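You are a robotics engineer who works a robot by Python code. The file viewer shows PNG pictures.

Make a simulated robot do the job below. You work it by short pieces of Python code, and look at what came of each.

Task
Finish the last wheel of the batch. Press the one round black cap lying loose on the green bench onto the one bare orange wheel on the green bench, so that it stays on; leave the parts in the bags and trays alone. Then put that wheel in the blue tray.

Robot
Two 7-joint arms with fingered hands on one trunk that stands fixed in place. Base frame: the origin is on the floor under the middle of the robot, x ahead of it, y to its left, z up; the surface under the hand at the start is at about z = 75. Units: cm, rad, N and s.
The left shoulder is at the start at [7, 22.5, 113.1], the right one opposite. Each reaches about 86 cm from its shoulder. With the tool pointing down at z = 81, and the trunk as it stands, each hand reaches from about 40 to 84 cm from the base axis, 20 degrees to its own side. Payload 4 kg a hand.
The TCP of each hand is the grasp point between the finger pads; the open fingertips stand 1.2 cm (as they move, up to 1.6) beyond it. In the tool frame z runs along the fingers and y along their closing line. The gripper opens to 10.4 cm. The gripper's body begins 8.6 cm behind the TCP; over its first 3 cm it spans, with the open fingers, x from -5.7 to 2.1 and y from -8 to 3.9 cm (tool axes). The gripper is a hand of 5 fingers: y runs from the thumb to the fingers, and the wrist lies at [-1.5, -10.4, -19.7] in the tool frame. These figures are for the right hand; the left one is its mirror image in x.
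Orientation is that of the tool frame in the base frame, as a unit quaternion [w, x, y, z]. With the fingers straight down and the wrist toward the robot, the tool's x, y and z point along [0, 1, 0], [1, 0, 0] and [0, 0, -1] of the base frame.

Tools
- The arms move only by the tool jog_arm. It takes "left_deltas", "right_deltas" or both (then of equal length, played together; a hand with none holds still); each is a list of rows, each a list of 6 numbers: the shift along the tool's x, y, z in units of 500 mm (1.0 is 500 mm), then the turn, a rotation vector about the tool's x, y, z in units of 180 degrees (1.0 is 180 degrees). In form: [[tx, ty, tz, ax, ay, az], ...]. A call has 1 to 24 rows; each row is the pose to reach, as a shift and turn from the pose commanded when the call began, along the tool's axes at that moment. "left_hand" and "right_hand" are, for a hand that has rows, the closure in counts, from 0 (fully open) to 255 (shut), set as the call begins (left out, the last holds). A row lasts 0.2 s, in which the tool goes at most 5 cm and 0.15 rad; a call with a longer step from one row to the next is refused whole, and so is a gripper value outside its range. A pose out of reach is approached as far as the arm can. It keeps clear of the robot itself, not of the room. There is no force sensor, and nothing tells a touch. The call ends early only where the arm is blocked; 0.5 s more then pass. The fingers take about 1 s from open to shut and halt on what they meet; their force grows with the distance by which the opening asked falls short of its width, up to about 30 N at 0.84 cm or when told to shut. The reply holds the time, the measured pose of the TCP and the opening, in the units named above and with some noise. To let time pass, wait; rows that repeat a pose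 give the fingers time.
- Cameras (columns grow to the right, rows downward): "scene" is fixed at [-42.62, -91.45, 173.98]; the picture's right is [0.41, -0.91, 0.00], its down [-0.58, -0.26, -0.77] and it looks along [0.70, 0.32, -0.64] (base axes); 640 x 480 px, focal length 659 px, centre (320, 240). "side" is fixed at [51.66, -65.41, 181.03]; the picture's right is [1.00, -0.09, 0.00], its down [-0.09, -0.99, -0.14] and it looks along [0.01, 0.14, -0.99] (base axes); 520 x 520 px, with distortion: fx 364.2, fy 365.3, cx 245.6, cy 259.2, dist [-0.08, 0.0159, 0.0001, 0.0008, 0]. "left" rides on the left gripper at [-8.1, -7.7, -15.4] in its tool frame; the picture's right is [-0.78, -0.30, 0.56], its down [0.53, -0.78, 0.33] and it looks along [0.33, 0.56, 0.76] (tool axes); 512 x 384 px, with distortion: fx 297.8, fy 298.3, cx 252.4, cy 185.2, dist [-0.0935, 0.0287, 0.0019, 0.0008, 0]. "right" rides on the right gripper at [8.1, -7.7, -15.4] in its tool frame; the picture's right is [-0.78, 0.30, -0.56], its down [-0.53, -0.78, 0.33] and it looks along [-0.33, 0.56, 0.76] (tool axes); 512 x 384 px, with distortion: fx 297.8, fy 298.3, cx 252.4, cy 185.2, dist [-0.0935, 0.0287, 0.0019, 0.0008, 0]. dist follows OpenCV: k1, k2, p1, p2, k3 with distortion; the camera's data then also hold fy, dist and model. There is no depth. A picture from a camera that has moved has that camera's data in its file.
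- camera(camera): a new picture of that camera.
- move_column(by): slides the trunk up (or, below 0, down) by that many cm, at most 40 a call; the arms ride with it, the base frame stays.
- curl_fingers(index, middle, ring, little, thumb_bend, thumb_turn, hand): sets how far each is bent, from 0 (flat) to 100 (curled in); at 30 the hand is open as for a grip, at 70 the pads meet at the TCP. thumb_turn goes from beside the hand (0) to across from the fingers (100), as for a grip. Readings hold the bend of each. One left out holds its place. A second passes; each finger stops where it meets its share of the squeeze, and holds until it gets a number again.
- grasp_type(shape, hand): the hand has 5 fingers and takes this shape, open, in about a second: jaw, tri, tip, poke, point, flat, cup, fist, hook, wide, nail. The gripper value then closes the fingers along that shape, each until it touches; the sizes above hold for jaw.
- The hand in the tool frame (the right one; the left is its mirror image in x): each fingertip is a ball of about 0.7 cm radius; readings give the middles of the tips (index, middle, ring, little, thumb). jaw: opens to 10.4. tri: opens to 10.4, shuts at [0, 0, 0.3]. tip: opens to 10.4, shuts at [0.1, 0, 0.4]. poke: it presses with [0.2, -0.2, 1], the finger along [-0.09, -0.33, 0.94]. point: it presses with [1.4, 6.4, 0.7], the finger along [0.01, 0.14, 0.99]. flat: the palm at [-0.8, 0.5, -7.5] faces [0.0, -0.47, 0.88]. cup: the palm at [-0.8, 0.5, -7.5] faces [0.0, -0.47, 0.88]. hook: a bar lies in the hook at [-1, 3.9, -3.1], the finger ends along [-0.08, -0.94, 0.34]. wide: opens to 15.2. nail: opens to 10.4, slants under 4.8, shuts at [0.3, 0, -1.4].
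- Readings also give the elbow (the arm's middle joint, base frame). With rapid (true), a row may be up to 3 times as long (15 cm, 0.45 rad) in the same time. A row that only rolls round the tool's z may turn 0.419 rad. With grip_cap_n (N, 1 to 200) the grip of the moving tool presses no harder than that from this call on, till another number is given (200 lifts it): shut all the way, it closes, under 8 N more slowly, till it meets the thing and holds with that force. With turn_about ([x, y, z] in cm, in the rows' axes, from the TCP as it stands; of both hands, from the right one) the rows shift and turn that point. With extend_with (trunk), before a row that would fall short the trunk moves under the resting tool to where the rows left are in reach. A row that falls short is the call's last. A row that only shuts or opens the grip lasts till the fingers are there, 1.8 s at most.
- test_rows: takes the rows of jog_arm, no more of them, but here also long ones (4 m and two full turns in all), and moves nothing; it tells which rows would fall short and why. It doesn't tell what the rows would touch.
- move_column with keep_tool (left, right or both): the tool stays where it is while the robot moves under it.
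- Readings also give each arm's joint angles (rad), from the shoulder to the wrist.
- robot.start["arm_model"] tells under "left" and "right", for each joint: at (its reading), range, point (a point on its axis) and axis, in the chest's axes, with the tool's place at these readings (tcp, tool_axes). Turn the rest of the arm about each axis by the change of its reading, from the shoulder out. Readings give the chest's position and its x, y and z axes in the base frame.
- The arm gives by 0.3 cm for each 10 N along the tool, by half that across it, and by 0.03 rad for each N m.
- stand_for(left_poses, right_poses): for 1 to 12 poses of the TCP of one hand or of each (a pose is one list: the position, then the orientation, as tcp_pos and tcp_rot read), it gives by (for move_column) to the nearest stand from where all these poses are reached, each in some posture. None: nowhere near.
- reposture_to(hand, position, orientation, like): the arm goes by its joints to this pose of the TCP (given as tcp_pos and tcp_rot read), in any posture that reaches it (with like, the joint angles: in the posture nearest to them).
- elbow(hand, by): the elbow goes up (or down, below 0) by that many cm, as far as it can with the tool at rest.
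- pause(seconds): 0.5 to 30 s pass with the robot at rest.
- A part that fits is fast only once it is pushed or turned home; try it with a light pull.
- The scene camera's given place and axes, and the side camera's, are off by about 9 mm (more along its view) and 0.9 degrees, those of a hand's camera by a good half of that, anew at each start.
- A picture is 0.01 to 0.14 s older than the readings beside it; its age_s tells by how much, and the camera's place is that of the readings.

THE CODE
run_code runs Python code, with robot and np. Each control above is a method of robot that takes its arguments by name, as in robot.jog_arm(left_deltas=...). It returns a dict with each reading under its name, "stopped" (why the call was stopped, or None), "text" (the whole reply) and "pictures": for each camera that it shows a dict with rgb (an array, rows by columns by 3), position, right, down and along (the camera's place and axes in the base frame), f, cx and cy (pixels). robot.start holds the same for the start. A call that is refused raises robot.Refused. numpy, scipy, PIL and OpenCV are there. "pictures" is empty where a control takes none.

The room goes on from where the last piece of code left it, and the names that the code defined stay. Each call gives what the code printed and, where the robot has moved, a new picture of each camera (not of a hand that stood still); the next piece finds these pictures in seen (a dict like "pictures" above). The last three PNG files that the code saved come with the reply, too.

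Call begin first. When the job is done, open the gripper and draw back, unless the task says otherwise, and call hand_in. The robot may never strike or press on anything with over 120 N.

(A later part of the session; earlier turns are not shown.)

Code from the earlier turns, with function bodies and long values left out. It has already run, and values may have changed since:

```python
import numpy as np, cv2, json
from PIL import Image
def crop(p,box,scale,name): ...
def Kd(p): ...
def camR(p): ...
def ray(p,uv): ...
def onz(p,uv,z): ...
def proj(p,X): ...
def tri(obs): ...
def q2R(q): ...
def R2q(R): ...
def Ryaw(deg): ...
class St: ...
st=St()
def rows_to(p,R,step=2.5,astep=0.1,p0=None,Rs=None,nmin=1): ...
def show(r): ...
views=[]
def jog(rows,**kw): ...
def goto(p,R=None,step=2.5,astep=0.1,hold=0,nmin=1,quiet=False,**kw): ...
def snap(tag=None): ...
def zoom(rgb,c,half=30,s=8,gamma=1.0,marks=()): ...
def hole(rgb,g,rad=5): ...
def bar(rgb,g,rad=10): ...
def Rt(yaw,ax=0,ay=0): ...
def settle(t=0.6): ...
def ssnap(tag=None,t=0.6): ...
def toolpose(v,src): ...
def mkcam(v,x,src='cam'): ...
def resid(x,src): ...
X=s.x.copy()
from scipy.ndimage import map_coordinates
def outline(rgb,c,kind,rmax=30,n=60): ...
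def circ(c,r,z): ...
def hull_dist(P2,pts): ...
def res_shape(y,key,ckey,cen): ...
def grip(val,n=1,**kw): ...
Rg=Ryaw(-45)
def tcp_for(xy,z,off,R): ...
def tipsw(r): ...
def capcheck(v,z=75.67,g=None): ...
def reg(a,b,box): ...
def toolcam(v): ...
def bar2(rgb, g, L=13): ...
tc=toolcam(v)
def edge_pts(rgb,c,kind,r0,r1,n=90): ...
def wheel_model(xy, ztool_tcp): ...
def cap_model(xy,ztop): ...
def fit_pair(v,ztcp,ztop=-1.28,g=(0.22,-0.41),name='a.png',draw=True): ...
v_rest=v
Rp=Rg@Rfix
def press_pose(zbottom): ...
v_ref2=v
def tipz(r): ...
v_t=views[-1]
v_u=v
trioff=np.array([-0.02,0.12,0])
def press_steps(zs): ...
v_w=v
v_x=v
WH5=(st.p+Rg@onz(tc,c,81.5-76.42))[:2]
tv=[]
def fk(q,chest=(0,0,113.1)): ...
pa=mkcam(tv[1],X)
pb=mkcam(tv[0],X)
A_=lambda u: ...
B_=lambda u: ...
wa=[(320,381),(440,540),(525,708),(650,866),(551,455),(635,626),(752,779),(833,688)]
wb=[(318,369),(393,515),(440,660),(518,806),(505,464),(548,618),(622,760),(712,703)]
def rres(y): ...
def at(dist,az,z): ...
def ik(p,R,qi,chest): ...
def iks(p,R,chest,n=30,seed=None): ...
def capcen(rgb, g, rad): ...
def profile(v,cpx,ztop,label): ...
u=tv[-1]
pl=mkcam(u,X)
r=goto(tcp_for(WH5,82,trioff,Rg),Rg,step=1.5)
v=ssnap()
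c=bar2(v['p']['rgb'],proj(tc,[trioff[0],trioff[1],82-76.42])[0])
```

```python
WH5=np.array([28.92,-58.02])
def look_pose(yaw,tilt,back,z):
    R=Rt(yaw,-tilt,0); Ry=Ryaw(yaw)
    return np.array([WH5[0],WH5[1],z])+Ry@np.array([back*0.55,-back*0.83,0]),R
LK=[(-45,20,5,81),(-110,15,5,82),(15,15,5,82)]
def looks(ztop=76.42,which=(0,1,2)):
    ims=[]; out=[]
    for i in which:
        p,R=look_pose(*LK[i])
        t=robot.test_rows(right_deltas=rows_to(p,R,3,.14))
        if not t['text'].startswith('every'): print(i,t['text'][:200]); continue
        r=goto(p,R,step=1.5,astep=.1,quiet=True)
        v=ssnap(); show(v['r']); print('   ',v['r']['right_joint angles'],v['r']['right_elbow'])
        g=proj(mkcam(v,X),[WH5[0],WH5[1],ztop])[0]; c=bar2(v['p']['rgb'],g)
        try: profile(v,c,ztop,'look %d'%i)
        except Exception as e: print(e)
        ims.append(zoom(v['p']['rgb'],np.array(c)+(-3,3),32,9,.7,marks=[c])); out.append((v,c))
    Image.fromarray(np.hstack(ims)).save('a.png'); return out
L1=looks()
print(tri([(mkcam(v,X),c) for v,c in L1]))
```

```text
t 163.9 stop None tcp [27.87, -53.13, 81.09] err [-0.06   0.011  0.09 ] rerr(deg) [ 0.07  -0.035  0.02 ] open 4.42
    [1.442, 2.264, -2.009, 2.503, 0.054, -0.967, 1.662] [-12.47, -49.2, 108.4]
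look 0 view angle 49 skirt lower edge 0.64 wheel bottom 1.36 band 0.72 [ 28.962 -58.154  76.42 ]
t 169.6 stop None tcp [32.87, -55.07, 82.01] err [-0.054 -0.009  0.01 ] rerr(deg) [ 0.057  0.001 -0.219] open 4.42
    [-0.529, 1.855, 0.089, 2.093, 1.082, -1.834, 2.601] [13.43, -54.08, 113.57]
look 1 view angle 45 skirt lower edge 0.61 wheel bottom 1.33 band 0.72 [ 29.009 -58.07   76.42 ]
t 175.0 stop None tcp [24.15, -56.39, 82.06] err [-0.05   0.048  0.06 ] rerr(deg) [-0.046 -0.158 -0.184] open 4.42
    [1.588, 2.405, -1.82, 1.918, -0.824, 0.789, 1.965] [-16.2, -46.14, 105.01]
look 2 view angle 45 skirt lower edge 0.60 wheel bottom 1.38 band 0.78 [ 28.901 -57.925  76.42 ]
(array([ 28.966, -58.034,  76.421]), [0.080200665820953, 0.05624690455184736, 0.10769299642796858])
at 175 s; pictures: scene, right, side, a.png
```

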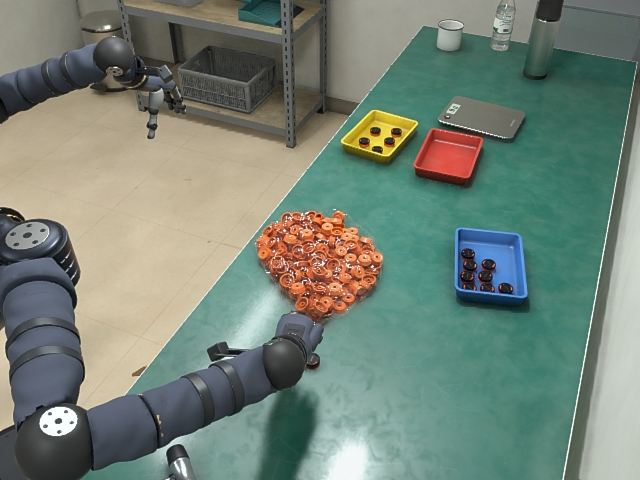

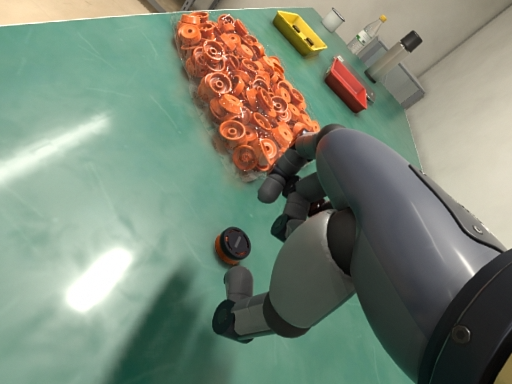

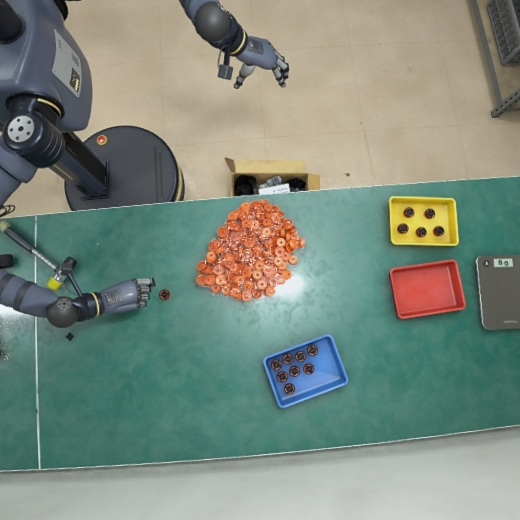

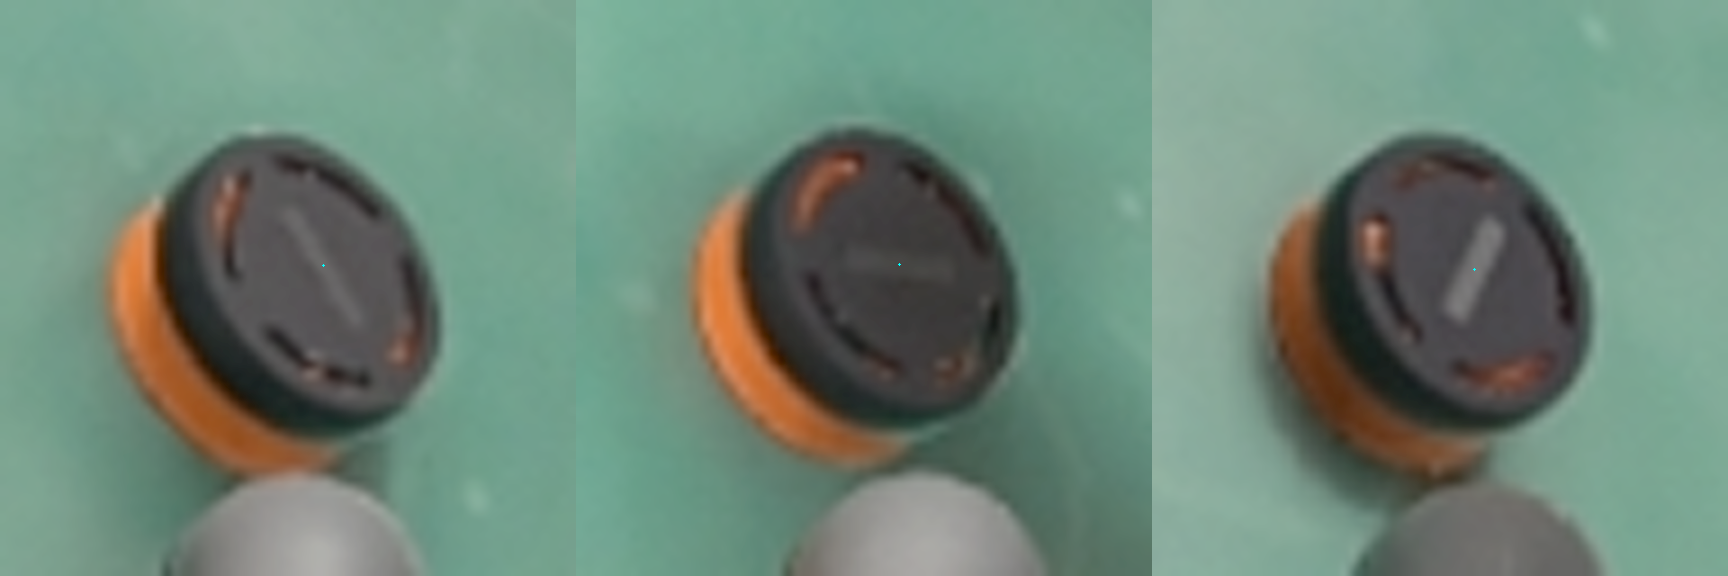

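```python
trioff=np.array([-0.06,0.12,0])
r=goto(tcp_for(WH5,83,trioff,Rg),Rg,step=1.5,quiet=True)
r=robot.grasp_type(shape='tri',hand='right'); st.last=r
r=grip(250,8,grip_cap_n=200); r=settle(); print(r['right_fingertips'],r['right_joint angles'],r['right_elbow'])
goto(tcp_for(WH5,80.5,trioff,Rg),Rg,step=0.8,quiet=True)
v=ssnap(); show(v['r']); c=bar2(v['p']['rgb'],proj(tc,[trioff[0],trioff[1],80.5-76.42])[0]); e=onz(tc,c,80.5-76.42); print('cap in tool',e)
Image.fromarray(zoom(v['p']['rgb'],(225,243),40,9,.7,marks=[c])).save('b.png')
d=np.clip(e[:2]-trioff[:2],-.2,.2)
goto(st.p+Rg@np.array([d[0],d[1],80.5-77.8]),step=0.5,quiet=True)
press_steps((77.5,76.7,76.2,75.8))
```

```text
[[0.93, 4.56, 0.38], [-0.85, 0.78, 0.37], [-2.49, -0.73, -5.48], [-3.6, -0.82, -6.22], [-0.02, -0.87, 0.29]] [-0.023, 2.456, -1.068, 2.217, 0.035, -0.298, 2.63] [8.54, -44.45, 130.79]
t 189.1 stop None tcp [28.8, -57.95, 80.63] err [-0.078 -0.057  0.13 ] rerr(deg) [0.    0.    0.028] open 0.29
cap in tool [-0.022  0.119  4.08 ]
t 192.0 stop None tcp [28.89, -57.73, 77.71] err [-0.013  0.135  0.21 ] rerr(deg) [0.    0.    0.028] open 0.22
  z 77.5 [[0.88, 0.81, 0.41], [-0.85, 0.78, 0.37], [-0.02, -0.87, 0.29]] cam [ 28.911 -57.891  77.716]
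t 194.5 stop None tcp [29.08, -57.92, 77.47] err [ 0.177 -0.055  0.77 ] rerr(deg) [-0.486 -0.325 -0.078] open 0.16
  z 76.7 [[0.82, 0.54, 0.24], [-0.94, 0.69, 0.39], [0.11, -0.45, 0.18]] cam [ 28.96  -57.964  77.369]
t 196.2 stop None tcp [28.9, -57.87, 77.44] err [-0.003 -0.005  1.24 ] rerr(deg) [-0.504 -0.581  0.028] open 0.24
  z 76.2 [[0.84, 0.34, 0.29], [-0.88, 0.48, 0.21], [-0.01, -0.48, 0.14]] cam [ 29.111 -57.949  77.462]
t 197.7 stop None tcp [28.93, -57.88, 77.43] err [ 0.027 -0.015  1.63 ] rerr(deg) [-0.653 -0.519 -0.078] open 0.27
  z 75.8 [[0.84, 0.34, 0.29], [-0.88, 0.48, 0.21], [-0.01, -0.48, 0.14]] cam [ 29.052 -57.849  77.35 ]
at 198 s; pictures: scene, right, left, side, b.png, a.png
```

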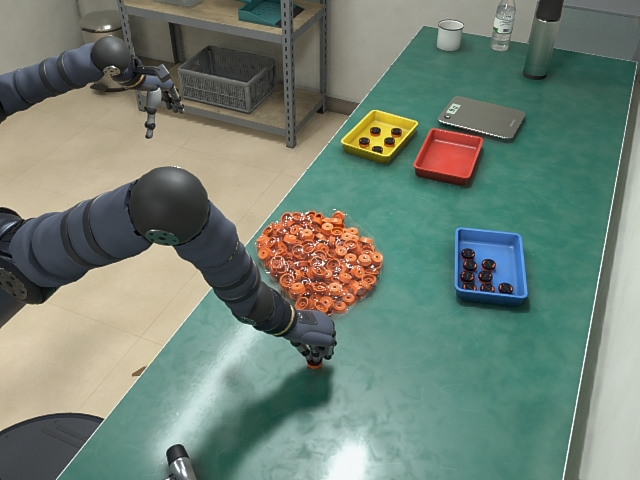

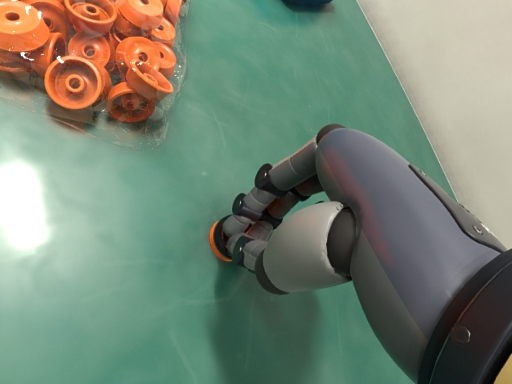

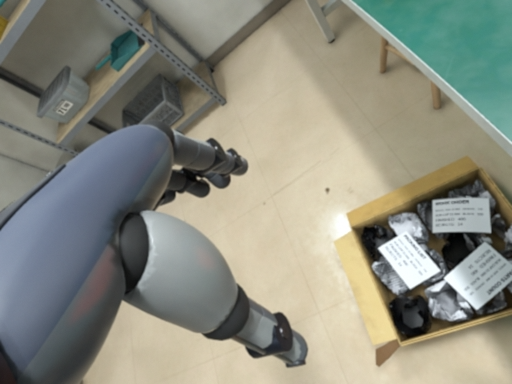

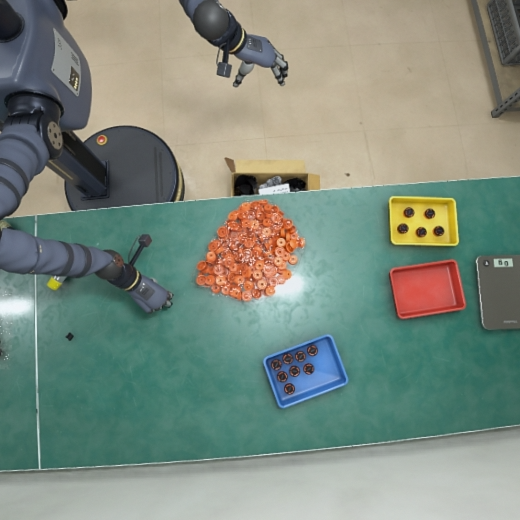

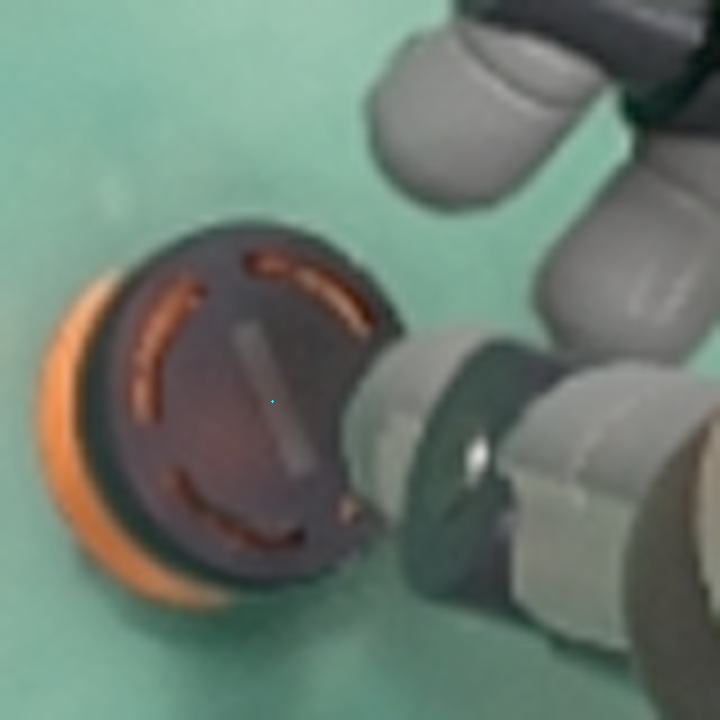

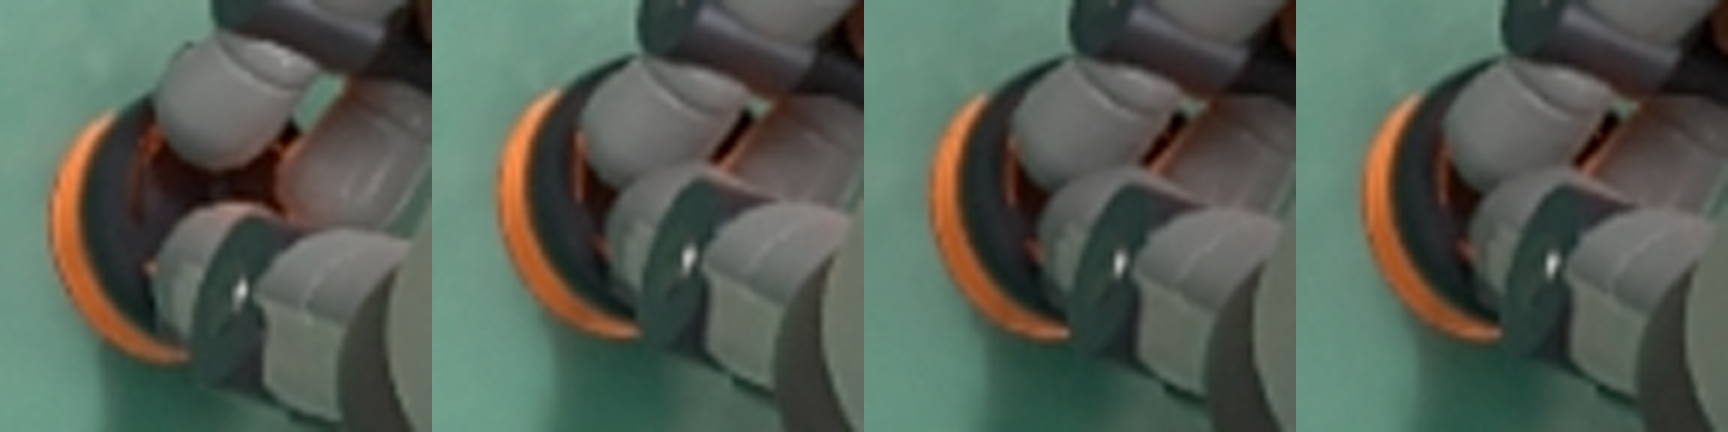

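```python
def band(v):
    f=v['p']['rgb'].astype(float); m=(f[215:265,200:232,0]-f[215:265,200:232,2]>70)&(f[215:265,200:232,0]>130); return int(m.sum())
b0=band(views[-1]); print('band px',b0); ims=[]
for z in (75.55,75.35,75.15):
    r=goto([st.p[0],st.p[1],z],step=0.1,quiet=True)
    v=ssnap(); show(v['r']); print('  z',z,np.array(v['r']['right_fingertips'])[[0,1,4]].tolist(),'chest',v['r']['chest position'],'band px',band(v))
    ims.append(zoom(v['p']['rgb'],(234,241),36,7,.8))
    if r['stopped'] or band(v)<0.8*b0: break
Image.fromarray(np.hstack(ims)).save('a.png')
```

```text
band px 112
t 199.0 stop None tcp [29.09, -57.89, 77.4] err [ 0.187 -0.025  1.85 ] rerr(deg) [-0.865 -0.606  0.028] open 0.25
  z 75.55 [[0.84, 0.34, 0.29], [-0.88, 0.48, 0.21], [-0.01, -0.48, 0.14]] chest [-0.08, 0.29, 106.2] band px 133
t 200.1 stop None tcp [29.12, -57.86, 77.39] err [0.217 0.005 2.04 ] rerr(deg) [-0.883 -0.862 -0.078] open 0.25
  z 75.35 [[0.84, 0.34, 0.29], [-0.88, 0.48, 0.21], [-0.05, -0.41, 0.1]] chest [-0.14, 0.45, 106.28] band px 117
t 201.2 stop None tcp [29.14, -57.86, 77.41] err [0.237 0.005 2.26 ] rerr(deg) [-0.84  -0.968 -0.078] open 0.25
  z 75.15 [[0.84, 0.34, 0.29], [-0.88, 0.48, 0.21], [-0.05, -0.41, 0.1]] chest [-0.26, 0.51, 106.15] band px 152
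at 201 s; pictures: scene, side, a.png
```

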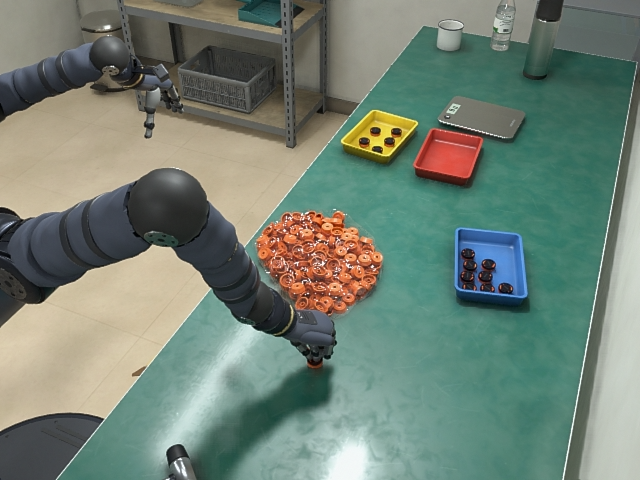

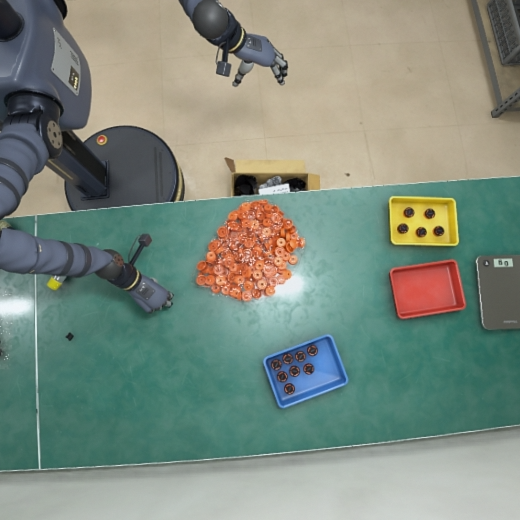

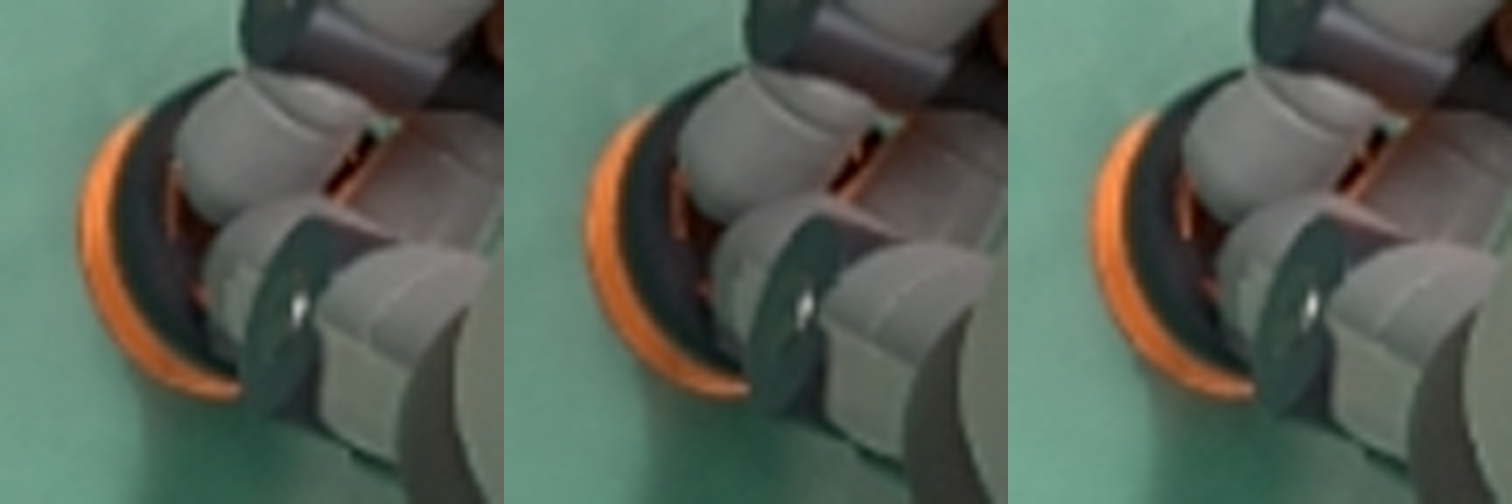

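```python
r=goto([st.p[0],st.p[1],77.9],step=0.2)
goto([st.p[0],st.p[1],81.5],step=0.8,quiet=True)
v=ssnap(); show(v['r']); c=bar2(v['p']['rgb'],proj(tc,[-.2,.4,81.5-76.42])[0]); WH6=(st.p+Rg@onz(tc,c,81.5-76.42))[:2]; print(c,WH6)
profile(v,c,76.42,'after hard press')
Image.fromarray(zoom(v['p']['rgb'],c,36,10,.7,marks=[c])).save('a.png')
r=robot.grasp_type(shape='poke',hand='right'); st.last=r; r=settle(1.0); print(r['right_fingertips'])
```

```text
t 204.5 stop None tcp [28.81, -57.83, 77.98] err [-0.093  0.035  0.08 ] rerr(deg) [0.    0.    0.028] open 0.18
t 206.6 stop None tcp [28.94, -57.83, 81.47] err [ 0.037  0.035 -0.03 ] rerr(deg) [0.    0.    0.028] open 0.18
(211.45508135949643, 241.1110151156727) [ 29.493 -58.402]
after hard press view angle 29 skirt lower edge 0.58 wheel bottom 1.34 band 0.76 [ 29.444 -58.308  76.42 ]
[[0.3, 0.16, 0.34], [-0.98, -0.45, -4.71], [-2.47, -0.76, -5.49], [-3.8, -0.95, -6.25], [0.58, -0.3, -4.13]]
at 209 s; pictures: scene, right, left, side, a.png
```

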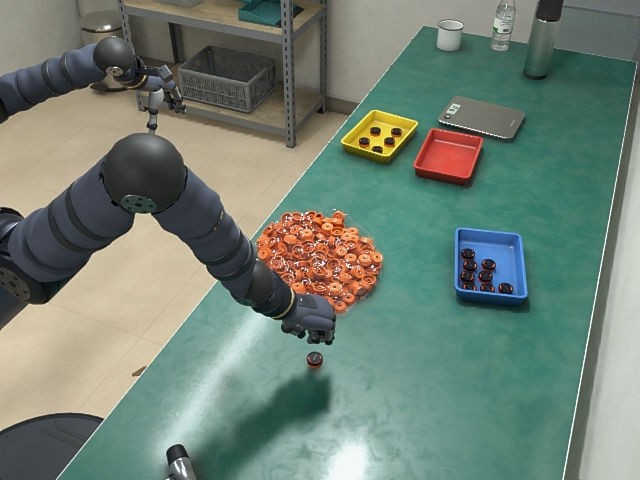

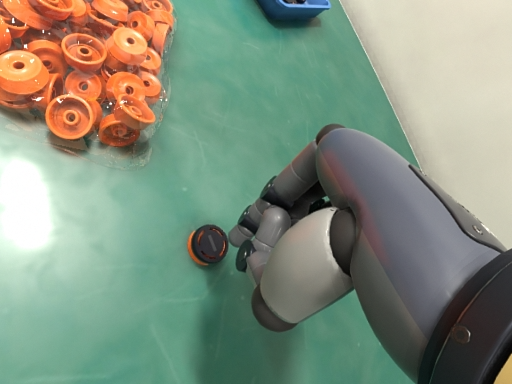

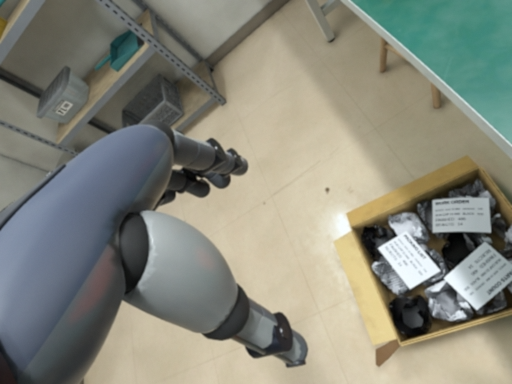

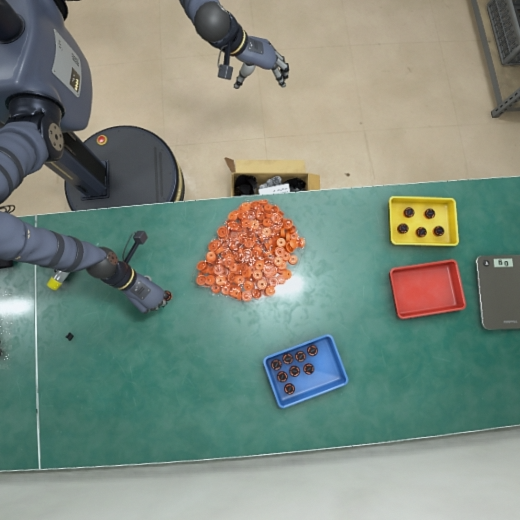

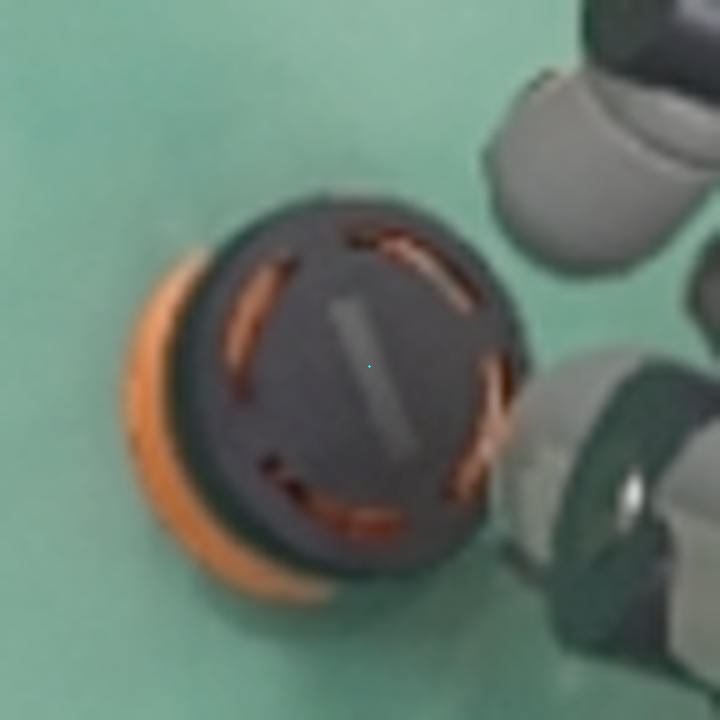

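```python
WH2=np.array([29.42,-58.38])+np.array([0.1,-0.35])
tipc=np.array([0.28,0.15,0.32])
goto(press_pose(79),Rp,step=1.0,astep=0.06,quiet=True)
goto(press_pose(76.8),Rp,step=0.5,quiet=True)
ims=[]
for zb in (76.6,76.42,76.3,76.18,76.05,75.9):
    r=goto(press_pose(zb),Rp,step=0.1,quiet=True)
    v=ssnap(); print('zb',zb,'err',np.array(v['r']['right_tcp_pos'])-st.p,'tip',tipz(v['r'])-[0,0,.7],v['r']['right_fingertips'][0],'camz',toolpose(v,'cam')[0][2]-st.p[2])
    ims.append(zoom(v['p']['rgb'],(225,248),36,7,.8))
goto(press_pose(76.9),Rp,step=0.15,quiet=True)
v=ssnap(); Image.fromarray(zoom(v['p']['rgb'],(225,248),36,7,.8)).save('b.png')
Image.fromarray(np.vstack([np.hstack(ims[:3]),np.hstack(ims[3:])])).save('a.png')
```

```text
zb 76.6 err [-0.053  0.06  -0.142] tip [ 29.379 -58.569  76.45 ] [0.29, 0.02, 0.29] camz 0.03180477107794388
zb 76.42 err [-0.093 -0.02   0.148] tip [ 29.339 -58.649  76.56 ] [0.29, 0.02, 0.29] camz 0.004905964154104936
zb 76.3 err [-0.093  0.01   0.238] tip [ 29.331 -58.682  76.538] [0.24, 0.06, 0.29] camz 0.10217667415076903
zb 76.18 err [-0.163 -0.09   0.298] tip [ 29.239 -58.846  76.482] [0.18, 0.09, 0.29] camz 0.07803625715678209
zb 76.05 err [-0.043 -0.09   0.308] tip [ 29.36  -58.846  76.362] [0.18, 0.09, 0.29] camz 0.4716113015813477
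zb 75.9 err [0.037 0.05  0.418] tip [ 29.356 -58.611  76.327] [0.19, -0.03, 0.25] camz 0.3576114843057212
at 222 s; pictures: scene, right, side, b.png, a.png
```

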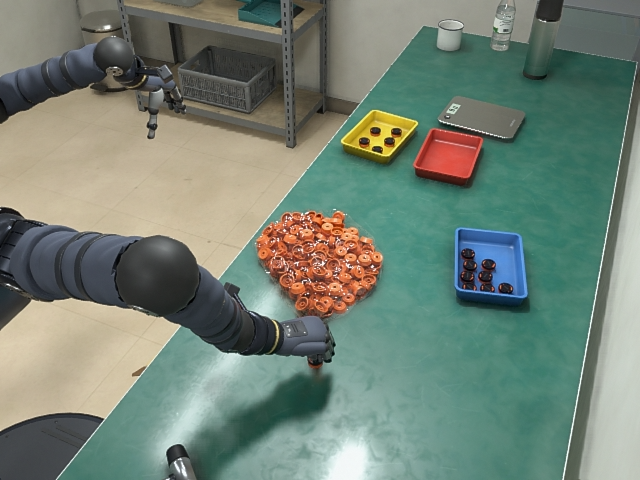

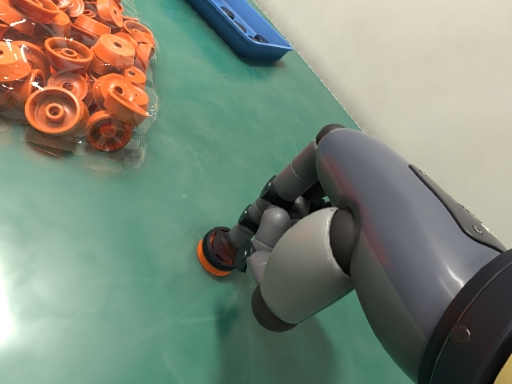

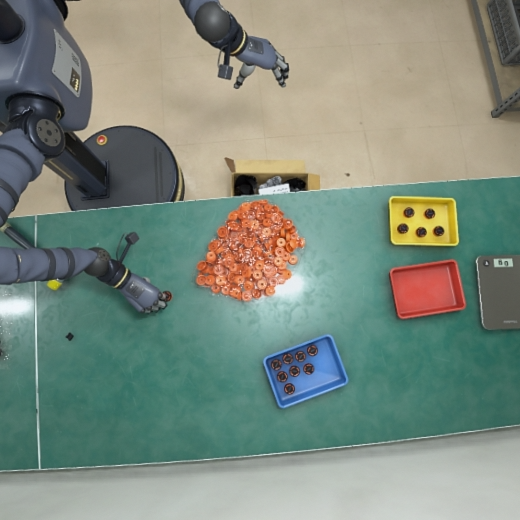

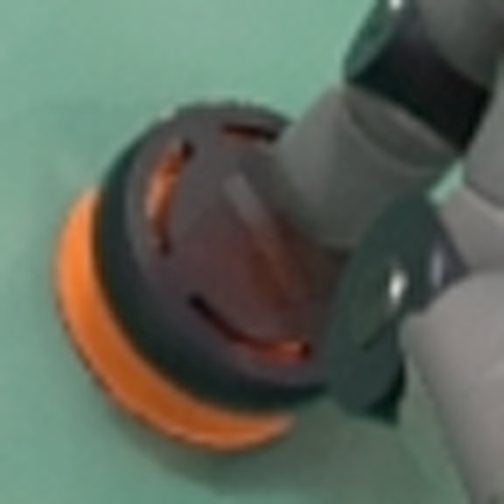

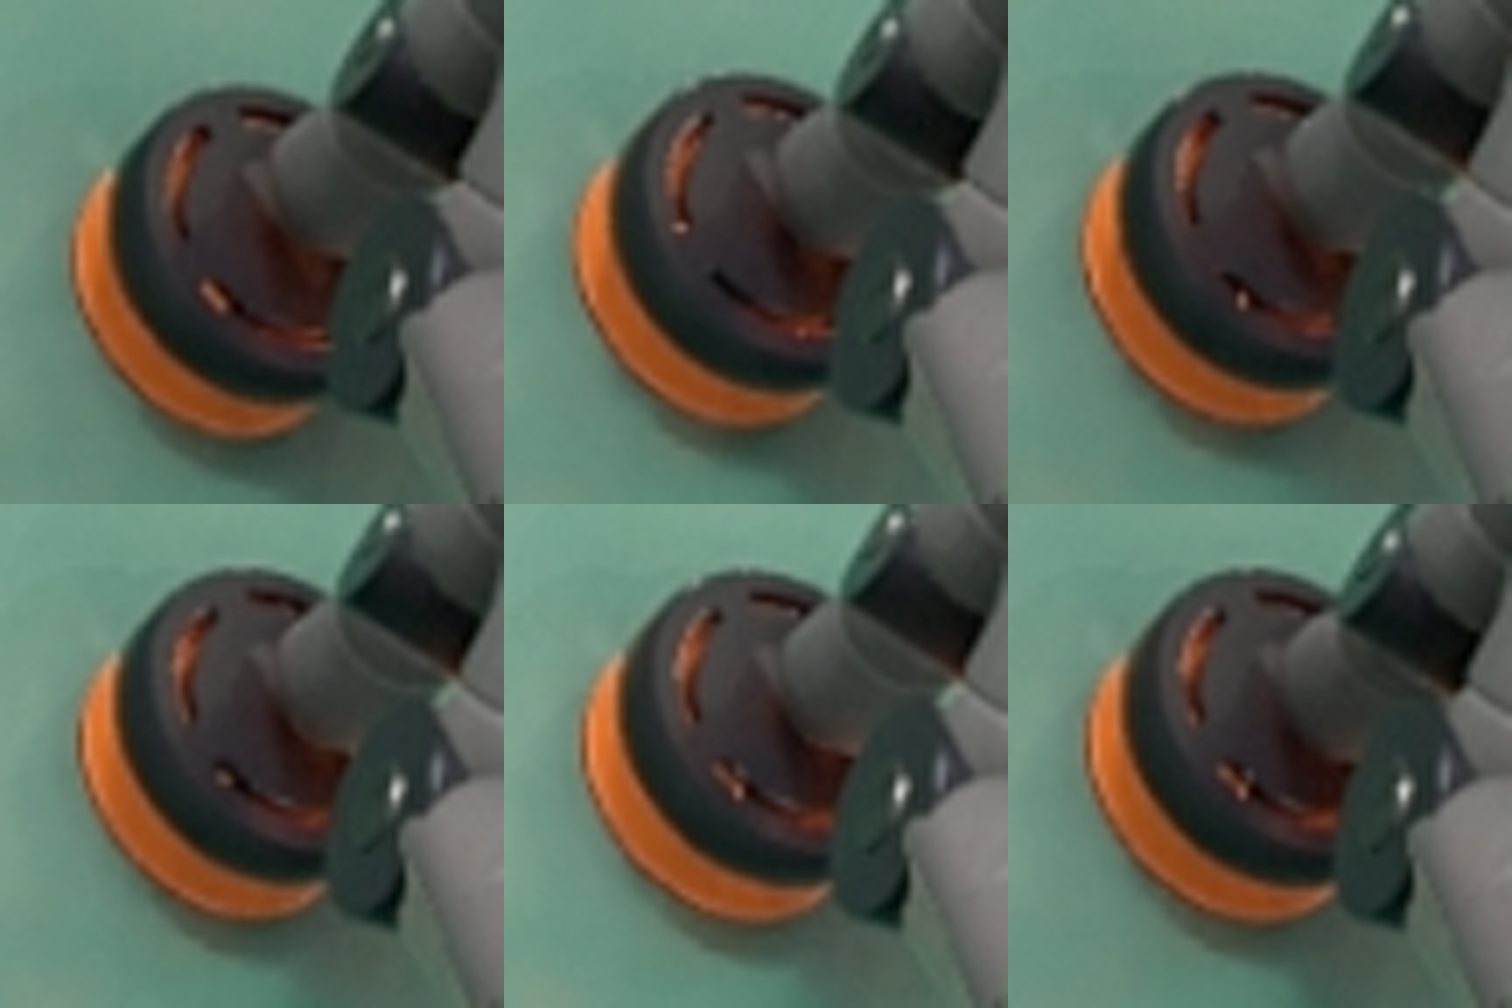

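```python
goto(press_pose(79.5),Rp,step=0.8,quiet=True)
goto([29.4,-58.3,82],Rg,step=1.0,astep=.06,quiet=True)
r=robot.grasp_type(shape='tri',hand='right'); st.last=r; r=settle(1.0); print(r['right_fingertips'],r['right_bend'])
for kw in (dict(thumb_bend=70),dict(index=45,middle=45),dict(thumb_bend=75),dict(index=38,middle=38),dict(thumb_bend=72)):
    r=robot.curl_fingers(hand='right',**kw); r=settle(0.6); print(kw,np.array(r['right_fingertips'])[[0,1,4]].tolist(),r['right_bend'],r['right_opening'])
v=ssnap(); show(v['r']); print(v['r']['right_joint angles'],v['r']['right_elbow'])
g=proj(mkcam(v,X),[29.2,-58.2,76.42])[0]
Image.fromarray(zoom(v['p']['rgb'],(235,235),80,6,.7,marks=[g]+list(proj(tc,np.array(v['r']['right_fingertips'])[[0,1,4]])))).save('a.png')
```

```text
[[0.81, 5.75, 0.32], [-0.89, 5.83, 0.36], [-2.47, -0.76, -5.49], [-3.71, -0.86, -6.14], [0.0, -5.85, 0.09]] [30.0, 30.0, 95.0, 96.0, 34.0, 98.0]
{'thumb_bend': 70} [[0.81, 5.75, 0.32], [-0.89, 5.83, 0.36], [0.62, -0.95, 0.44]] [30.0, 30.0, 95.0, 96.0, 75.0, 98.0] 5.22
{'index': 45, 'middle': 45} [[0.6, 4.02, 0.48], [-1.08, 3.87, 0.38], [0.62, -0.95, 0.44]] [44.0, 45.0, 95.0, 96.0, 74.0, 99.0] 3.34
{'thumb_bend': 75} [[0.6, 4.02, 0.48], [-1.08, 3.87, 0.38], [0.75, 0.08, 0.06]] [44.0, 45.0, 95.0, 96.0, 77.0, 99.0] 2.44
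{'index': 38, 'middle': 38} [[0.61, 4.98, 0.45], [-1.12, 4.9, 0.39], [0.7, 0.12, 0.02]] [38.0, 38.0, 95.0, 96.0, 77.0, 99.0] 3.33
{'thumb_bend': 72} [[0.61, 4.98, 0.45], [-1.12, 4.9, 0.39], [0.55, -0.54, 0.24]] [38.0, 38.0, 95.0, 96.0, 73.0, 99.0] 3.87
t 235.3 stop None tcp [29.34, -58.34, 81.97] err [-0.06 -0.04 -0.03] rerr(deg) [-0.256  0.018  0.178] open 3.87
[0.033, 2.386, -1.061, 2.194, 0.239, -0.33, 2.381] [7.15, -46.57, 129.06]
at 235 s; pictures: scene, right, side, a.png
```

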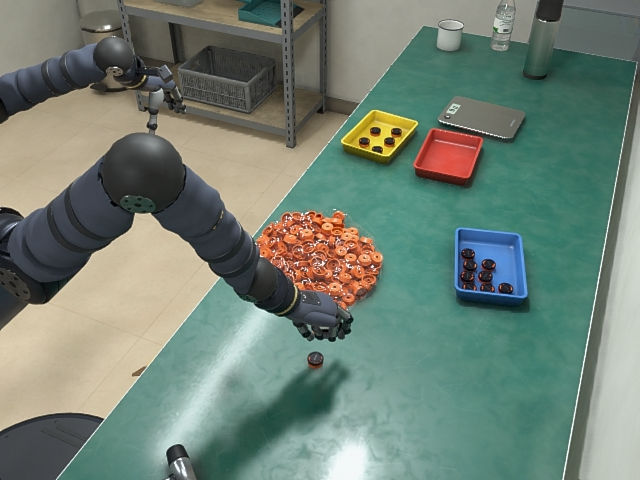

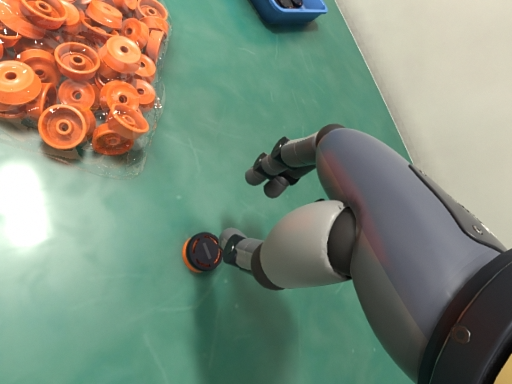

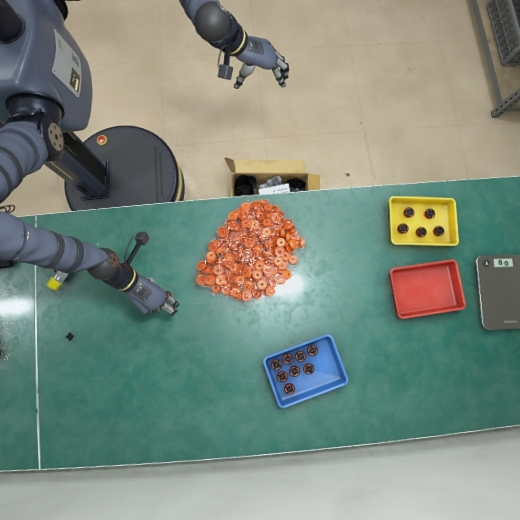

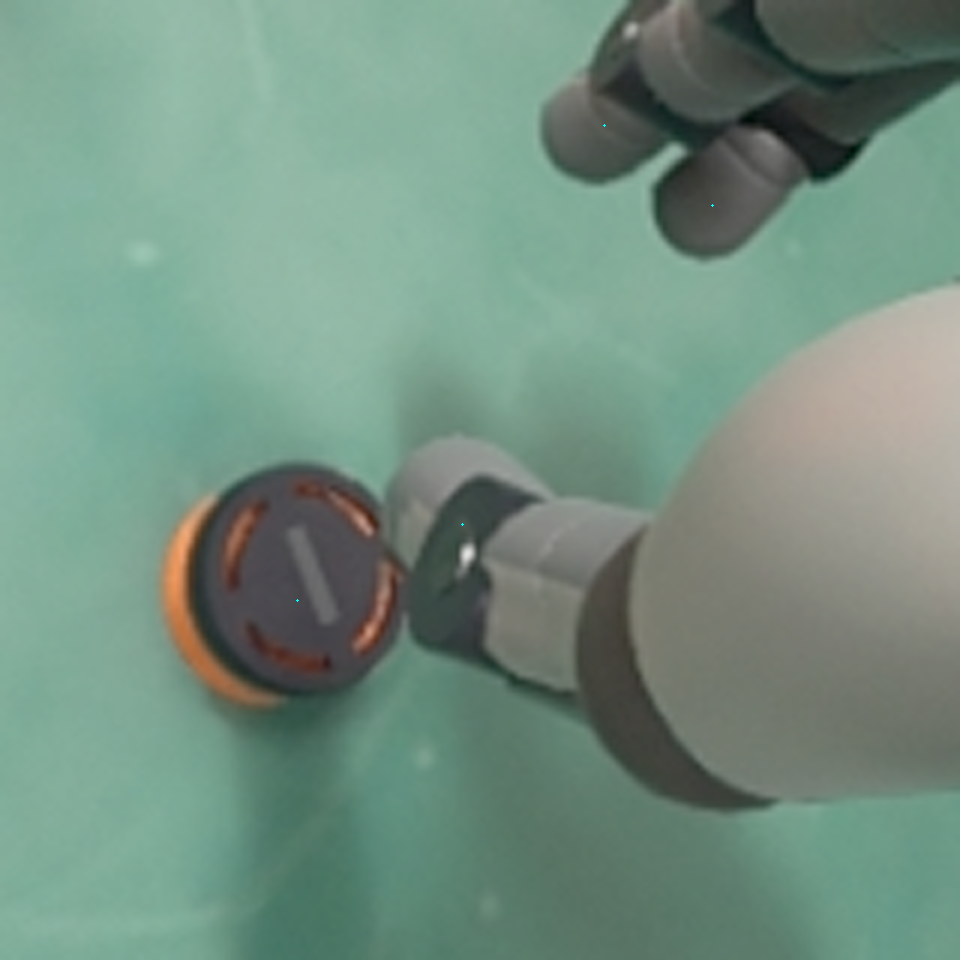

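```python
WH7=(st.p+Rg@onz(tc,(206.4,250.6),82-76.42))[:2]; print(WH7)
goff=np.array([-0.15,2.05,0])
goto(tcp_for(WH7,83,goff,Rg),Rg,step=1.0,quiet=True)
r=robot.elbow(hand='right',by=-19); st.last=r; show(r); print(r['right_joint angles'],r['right_elbow'],r['chest position'])
goto(tcp_for(WH7,79.5,goff,Rg),Rg,step=0.8,quiet=True)
v=ssnap(); show(v['r']); print(v['r']['right_joint angles'],v['r']['right_elbow'])
g=proj(tc,[goff[0],goff[1],79.5-76.42])[0]; c=bar2(v['p']['rgb'],g); print(g,c,onz(tc,c,79.5-76.42))
Image.fromarray(zoom(v['p']['rgb'],(245,215),60,8,.7,marks=[c,tuple(g)+((255,255,0),)])).save('a.png')
```

```text
[ 29.429 -58.423]
t 238.7 stop None tcp [28.13, -56.75, 83.08] err [0.045 0.118 0.08 ] rerr(deg) [-0.256  0.018  0.178] open 3.87
[1.299, 2.208, -1.559, 2.265, 0.965, -0.939, 1.114] [-10.61, -50.2, 110.66] [0.06, 0.0, 105.99]
t 240.6 stop None tcp [28.05, -56.78, 79.56] err [-0.035  0.088  0.06 ] rerr(deg) [-0.256  0.018  0.178] open 3.87
[1.299, 2.171, -1.682, 2.246, 0.829, -0.874, 1.208] [-9.36, -50.89, 110.35]
[231.704 222.872] (230.88229238811547, 219.73980566151897) [0.007 2.237 3.08 ]
at 241 s; pictures: scene, right, side, a.png
```

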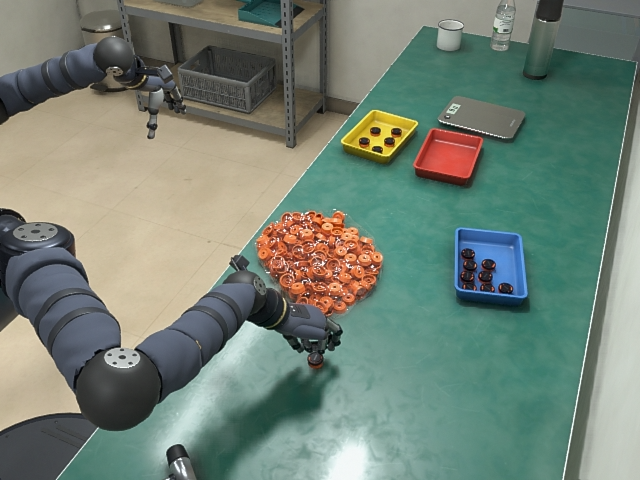

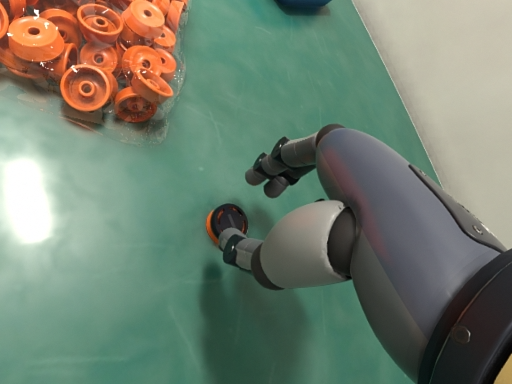

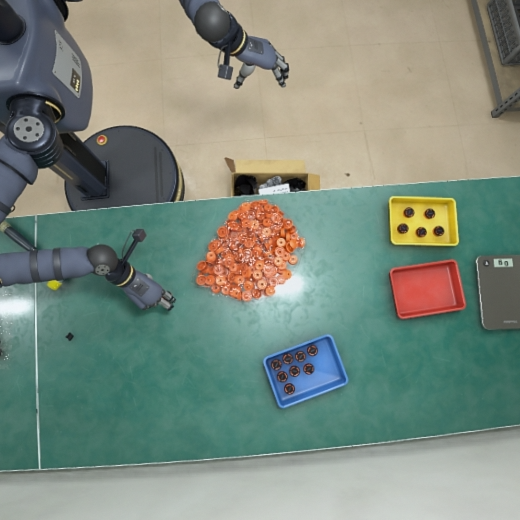

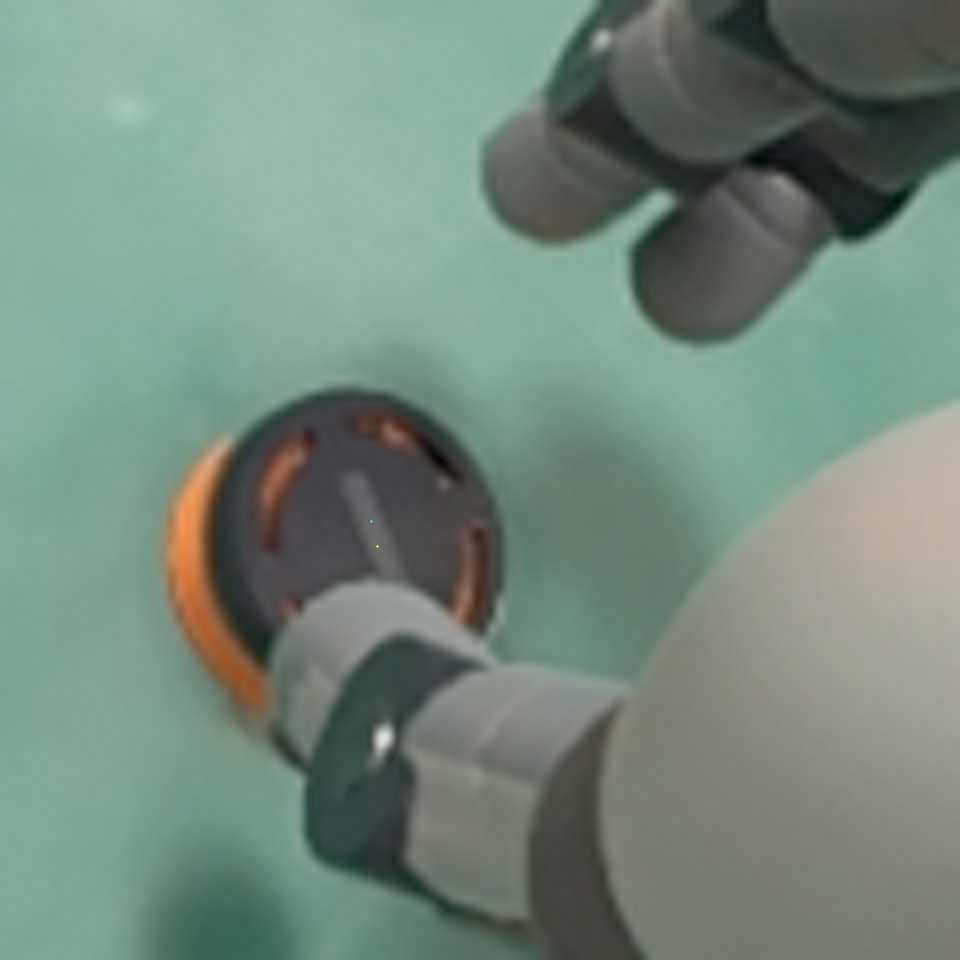

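```python
goto([st.p[0],st.p[1],76.5],step=0.5,quiet=True,grip_cap_n=10)
v=ssnap(); show(v['r']); print(np.array(v['r']['right_fingertips'])[[0,1,4]].tolist()); a=zoom(v['p']['rgb'],(252,212),55,7,.7)
r=robot.curl_fingers(hand='right',index=62,middle=62); st.last=r; print(np.array(r['right_fingertips'])[[0,1,4]].tolist(),r['right_bend'],r['right_opening'])
v=ssnap(t=1.0); show(v['r']); print(np.array(v['r']['right_fingertips'])[[0,1,4]].tolist(),v['r']['right_bend'])
Image.fromarray(np.hstack([a,zoom(v['p']['rgb'],(252,212),55,7,.7)])).save('a.png')
```

```text
t 242.9 stop None tcp [27.95, -56.82, 76.52] err [-0.135  0.048  0.02 ] rerr(deg) [-0.256  0.018  0.178] open 3.73
[[0.61, 4.98, 0.45], [-1.12, 4.9, 0.39], [0.64, -0.25, 0.02]]
[[0.61, 2.76, 0.42], [-1.25, 3.4, 0.5], [0.56, -0.42, 0.14]] [53.0, 49.0, 95.0, 96.0, 71.0, 99.0] 1.77
t 245.3 stop None tcp [27.94, -56.83, 76.52] err [-0.145  0.038  0.02 ] rerr(deg) [-0.256  0.018  0.178] open 0.66
[[0.61, 1.72, 0.37], [-1.1, 2.74, 0.61], [0.58, -0.35, 0.13]] [62.0, 53.0, 95.0, 96.0, 72.0, 99.0]
at 245 s; pictures: scene, right, side, a.png
```

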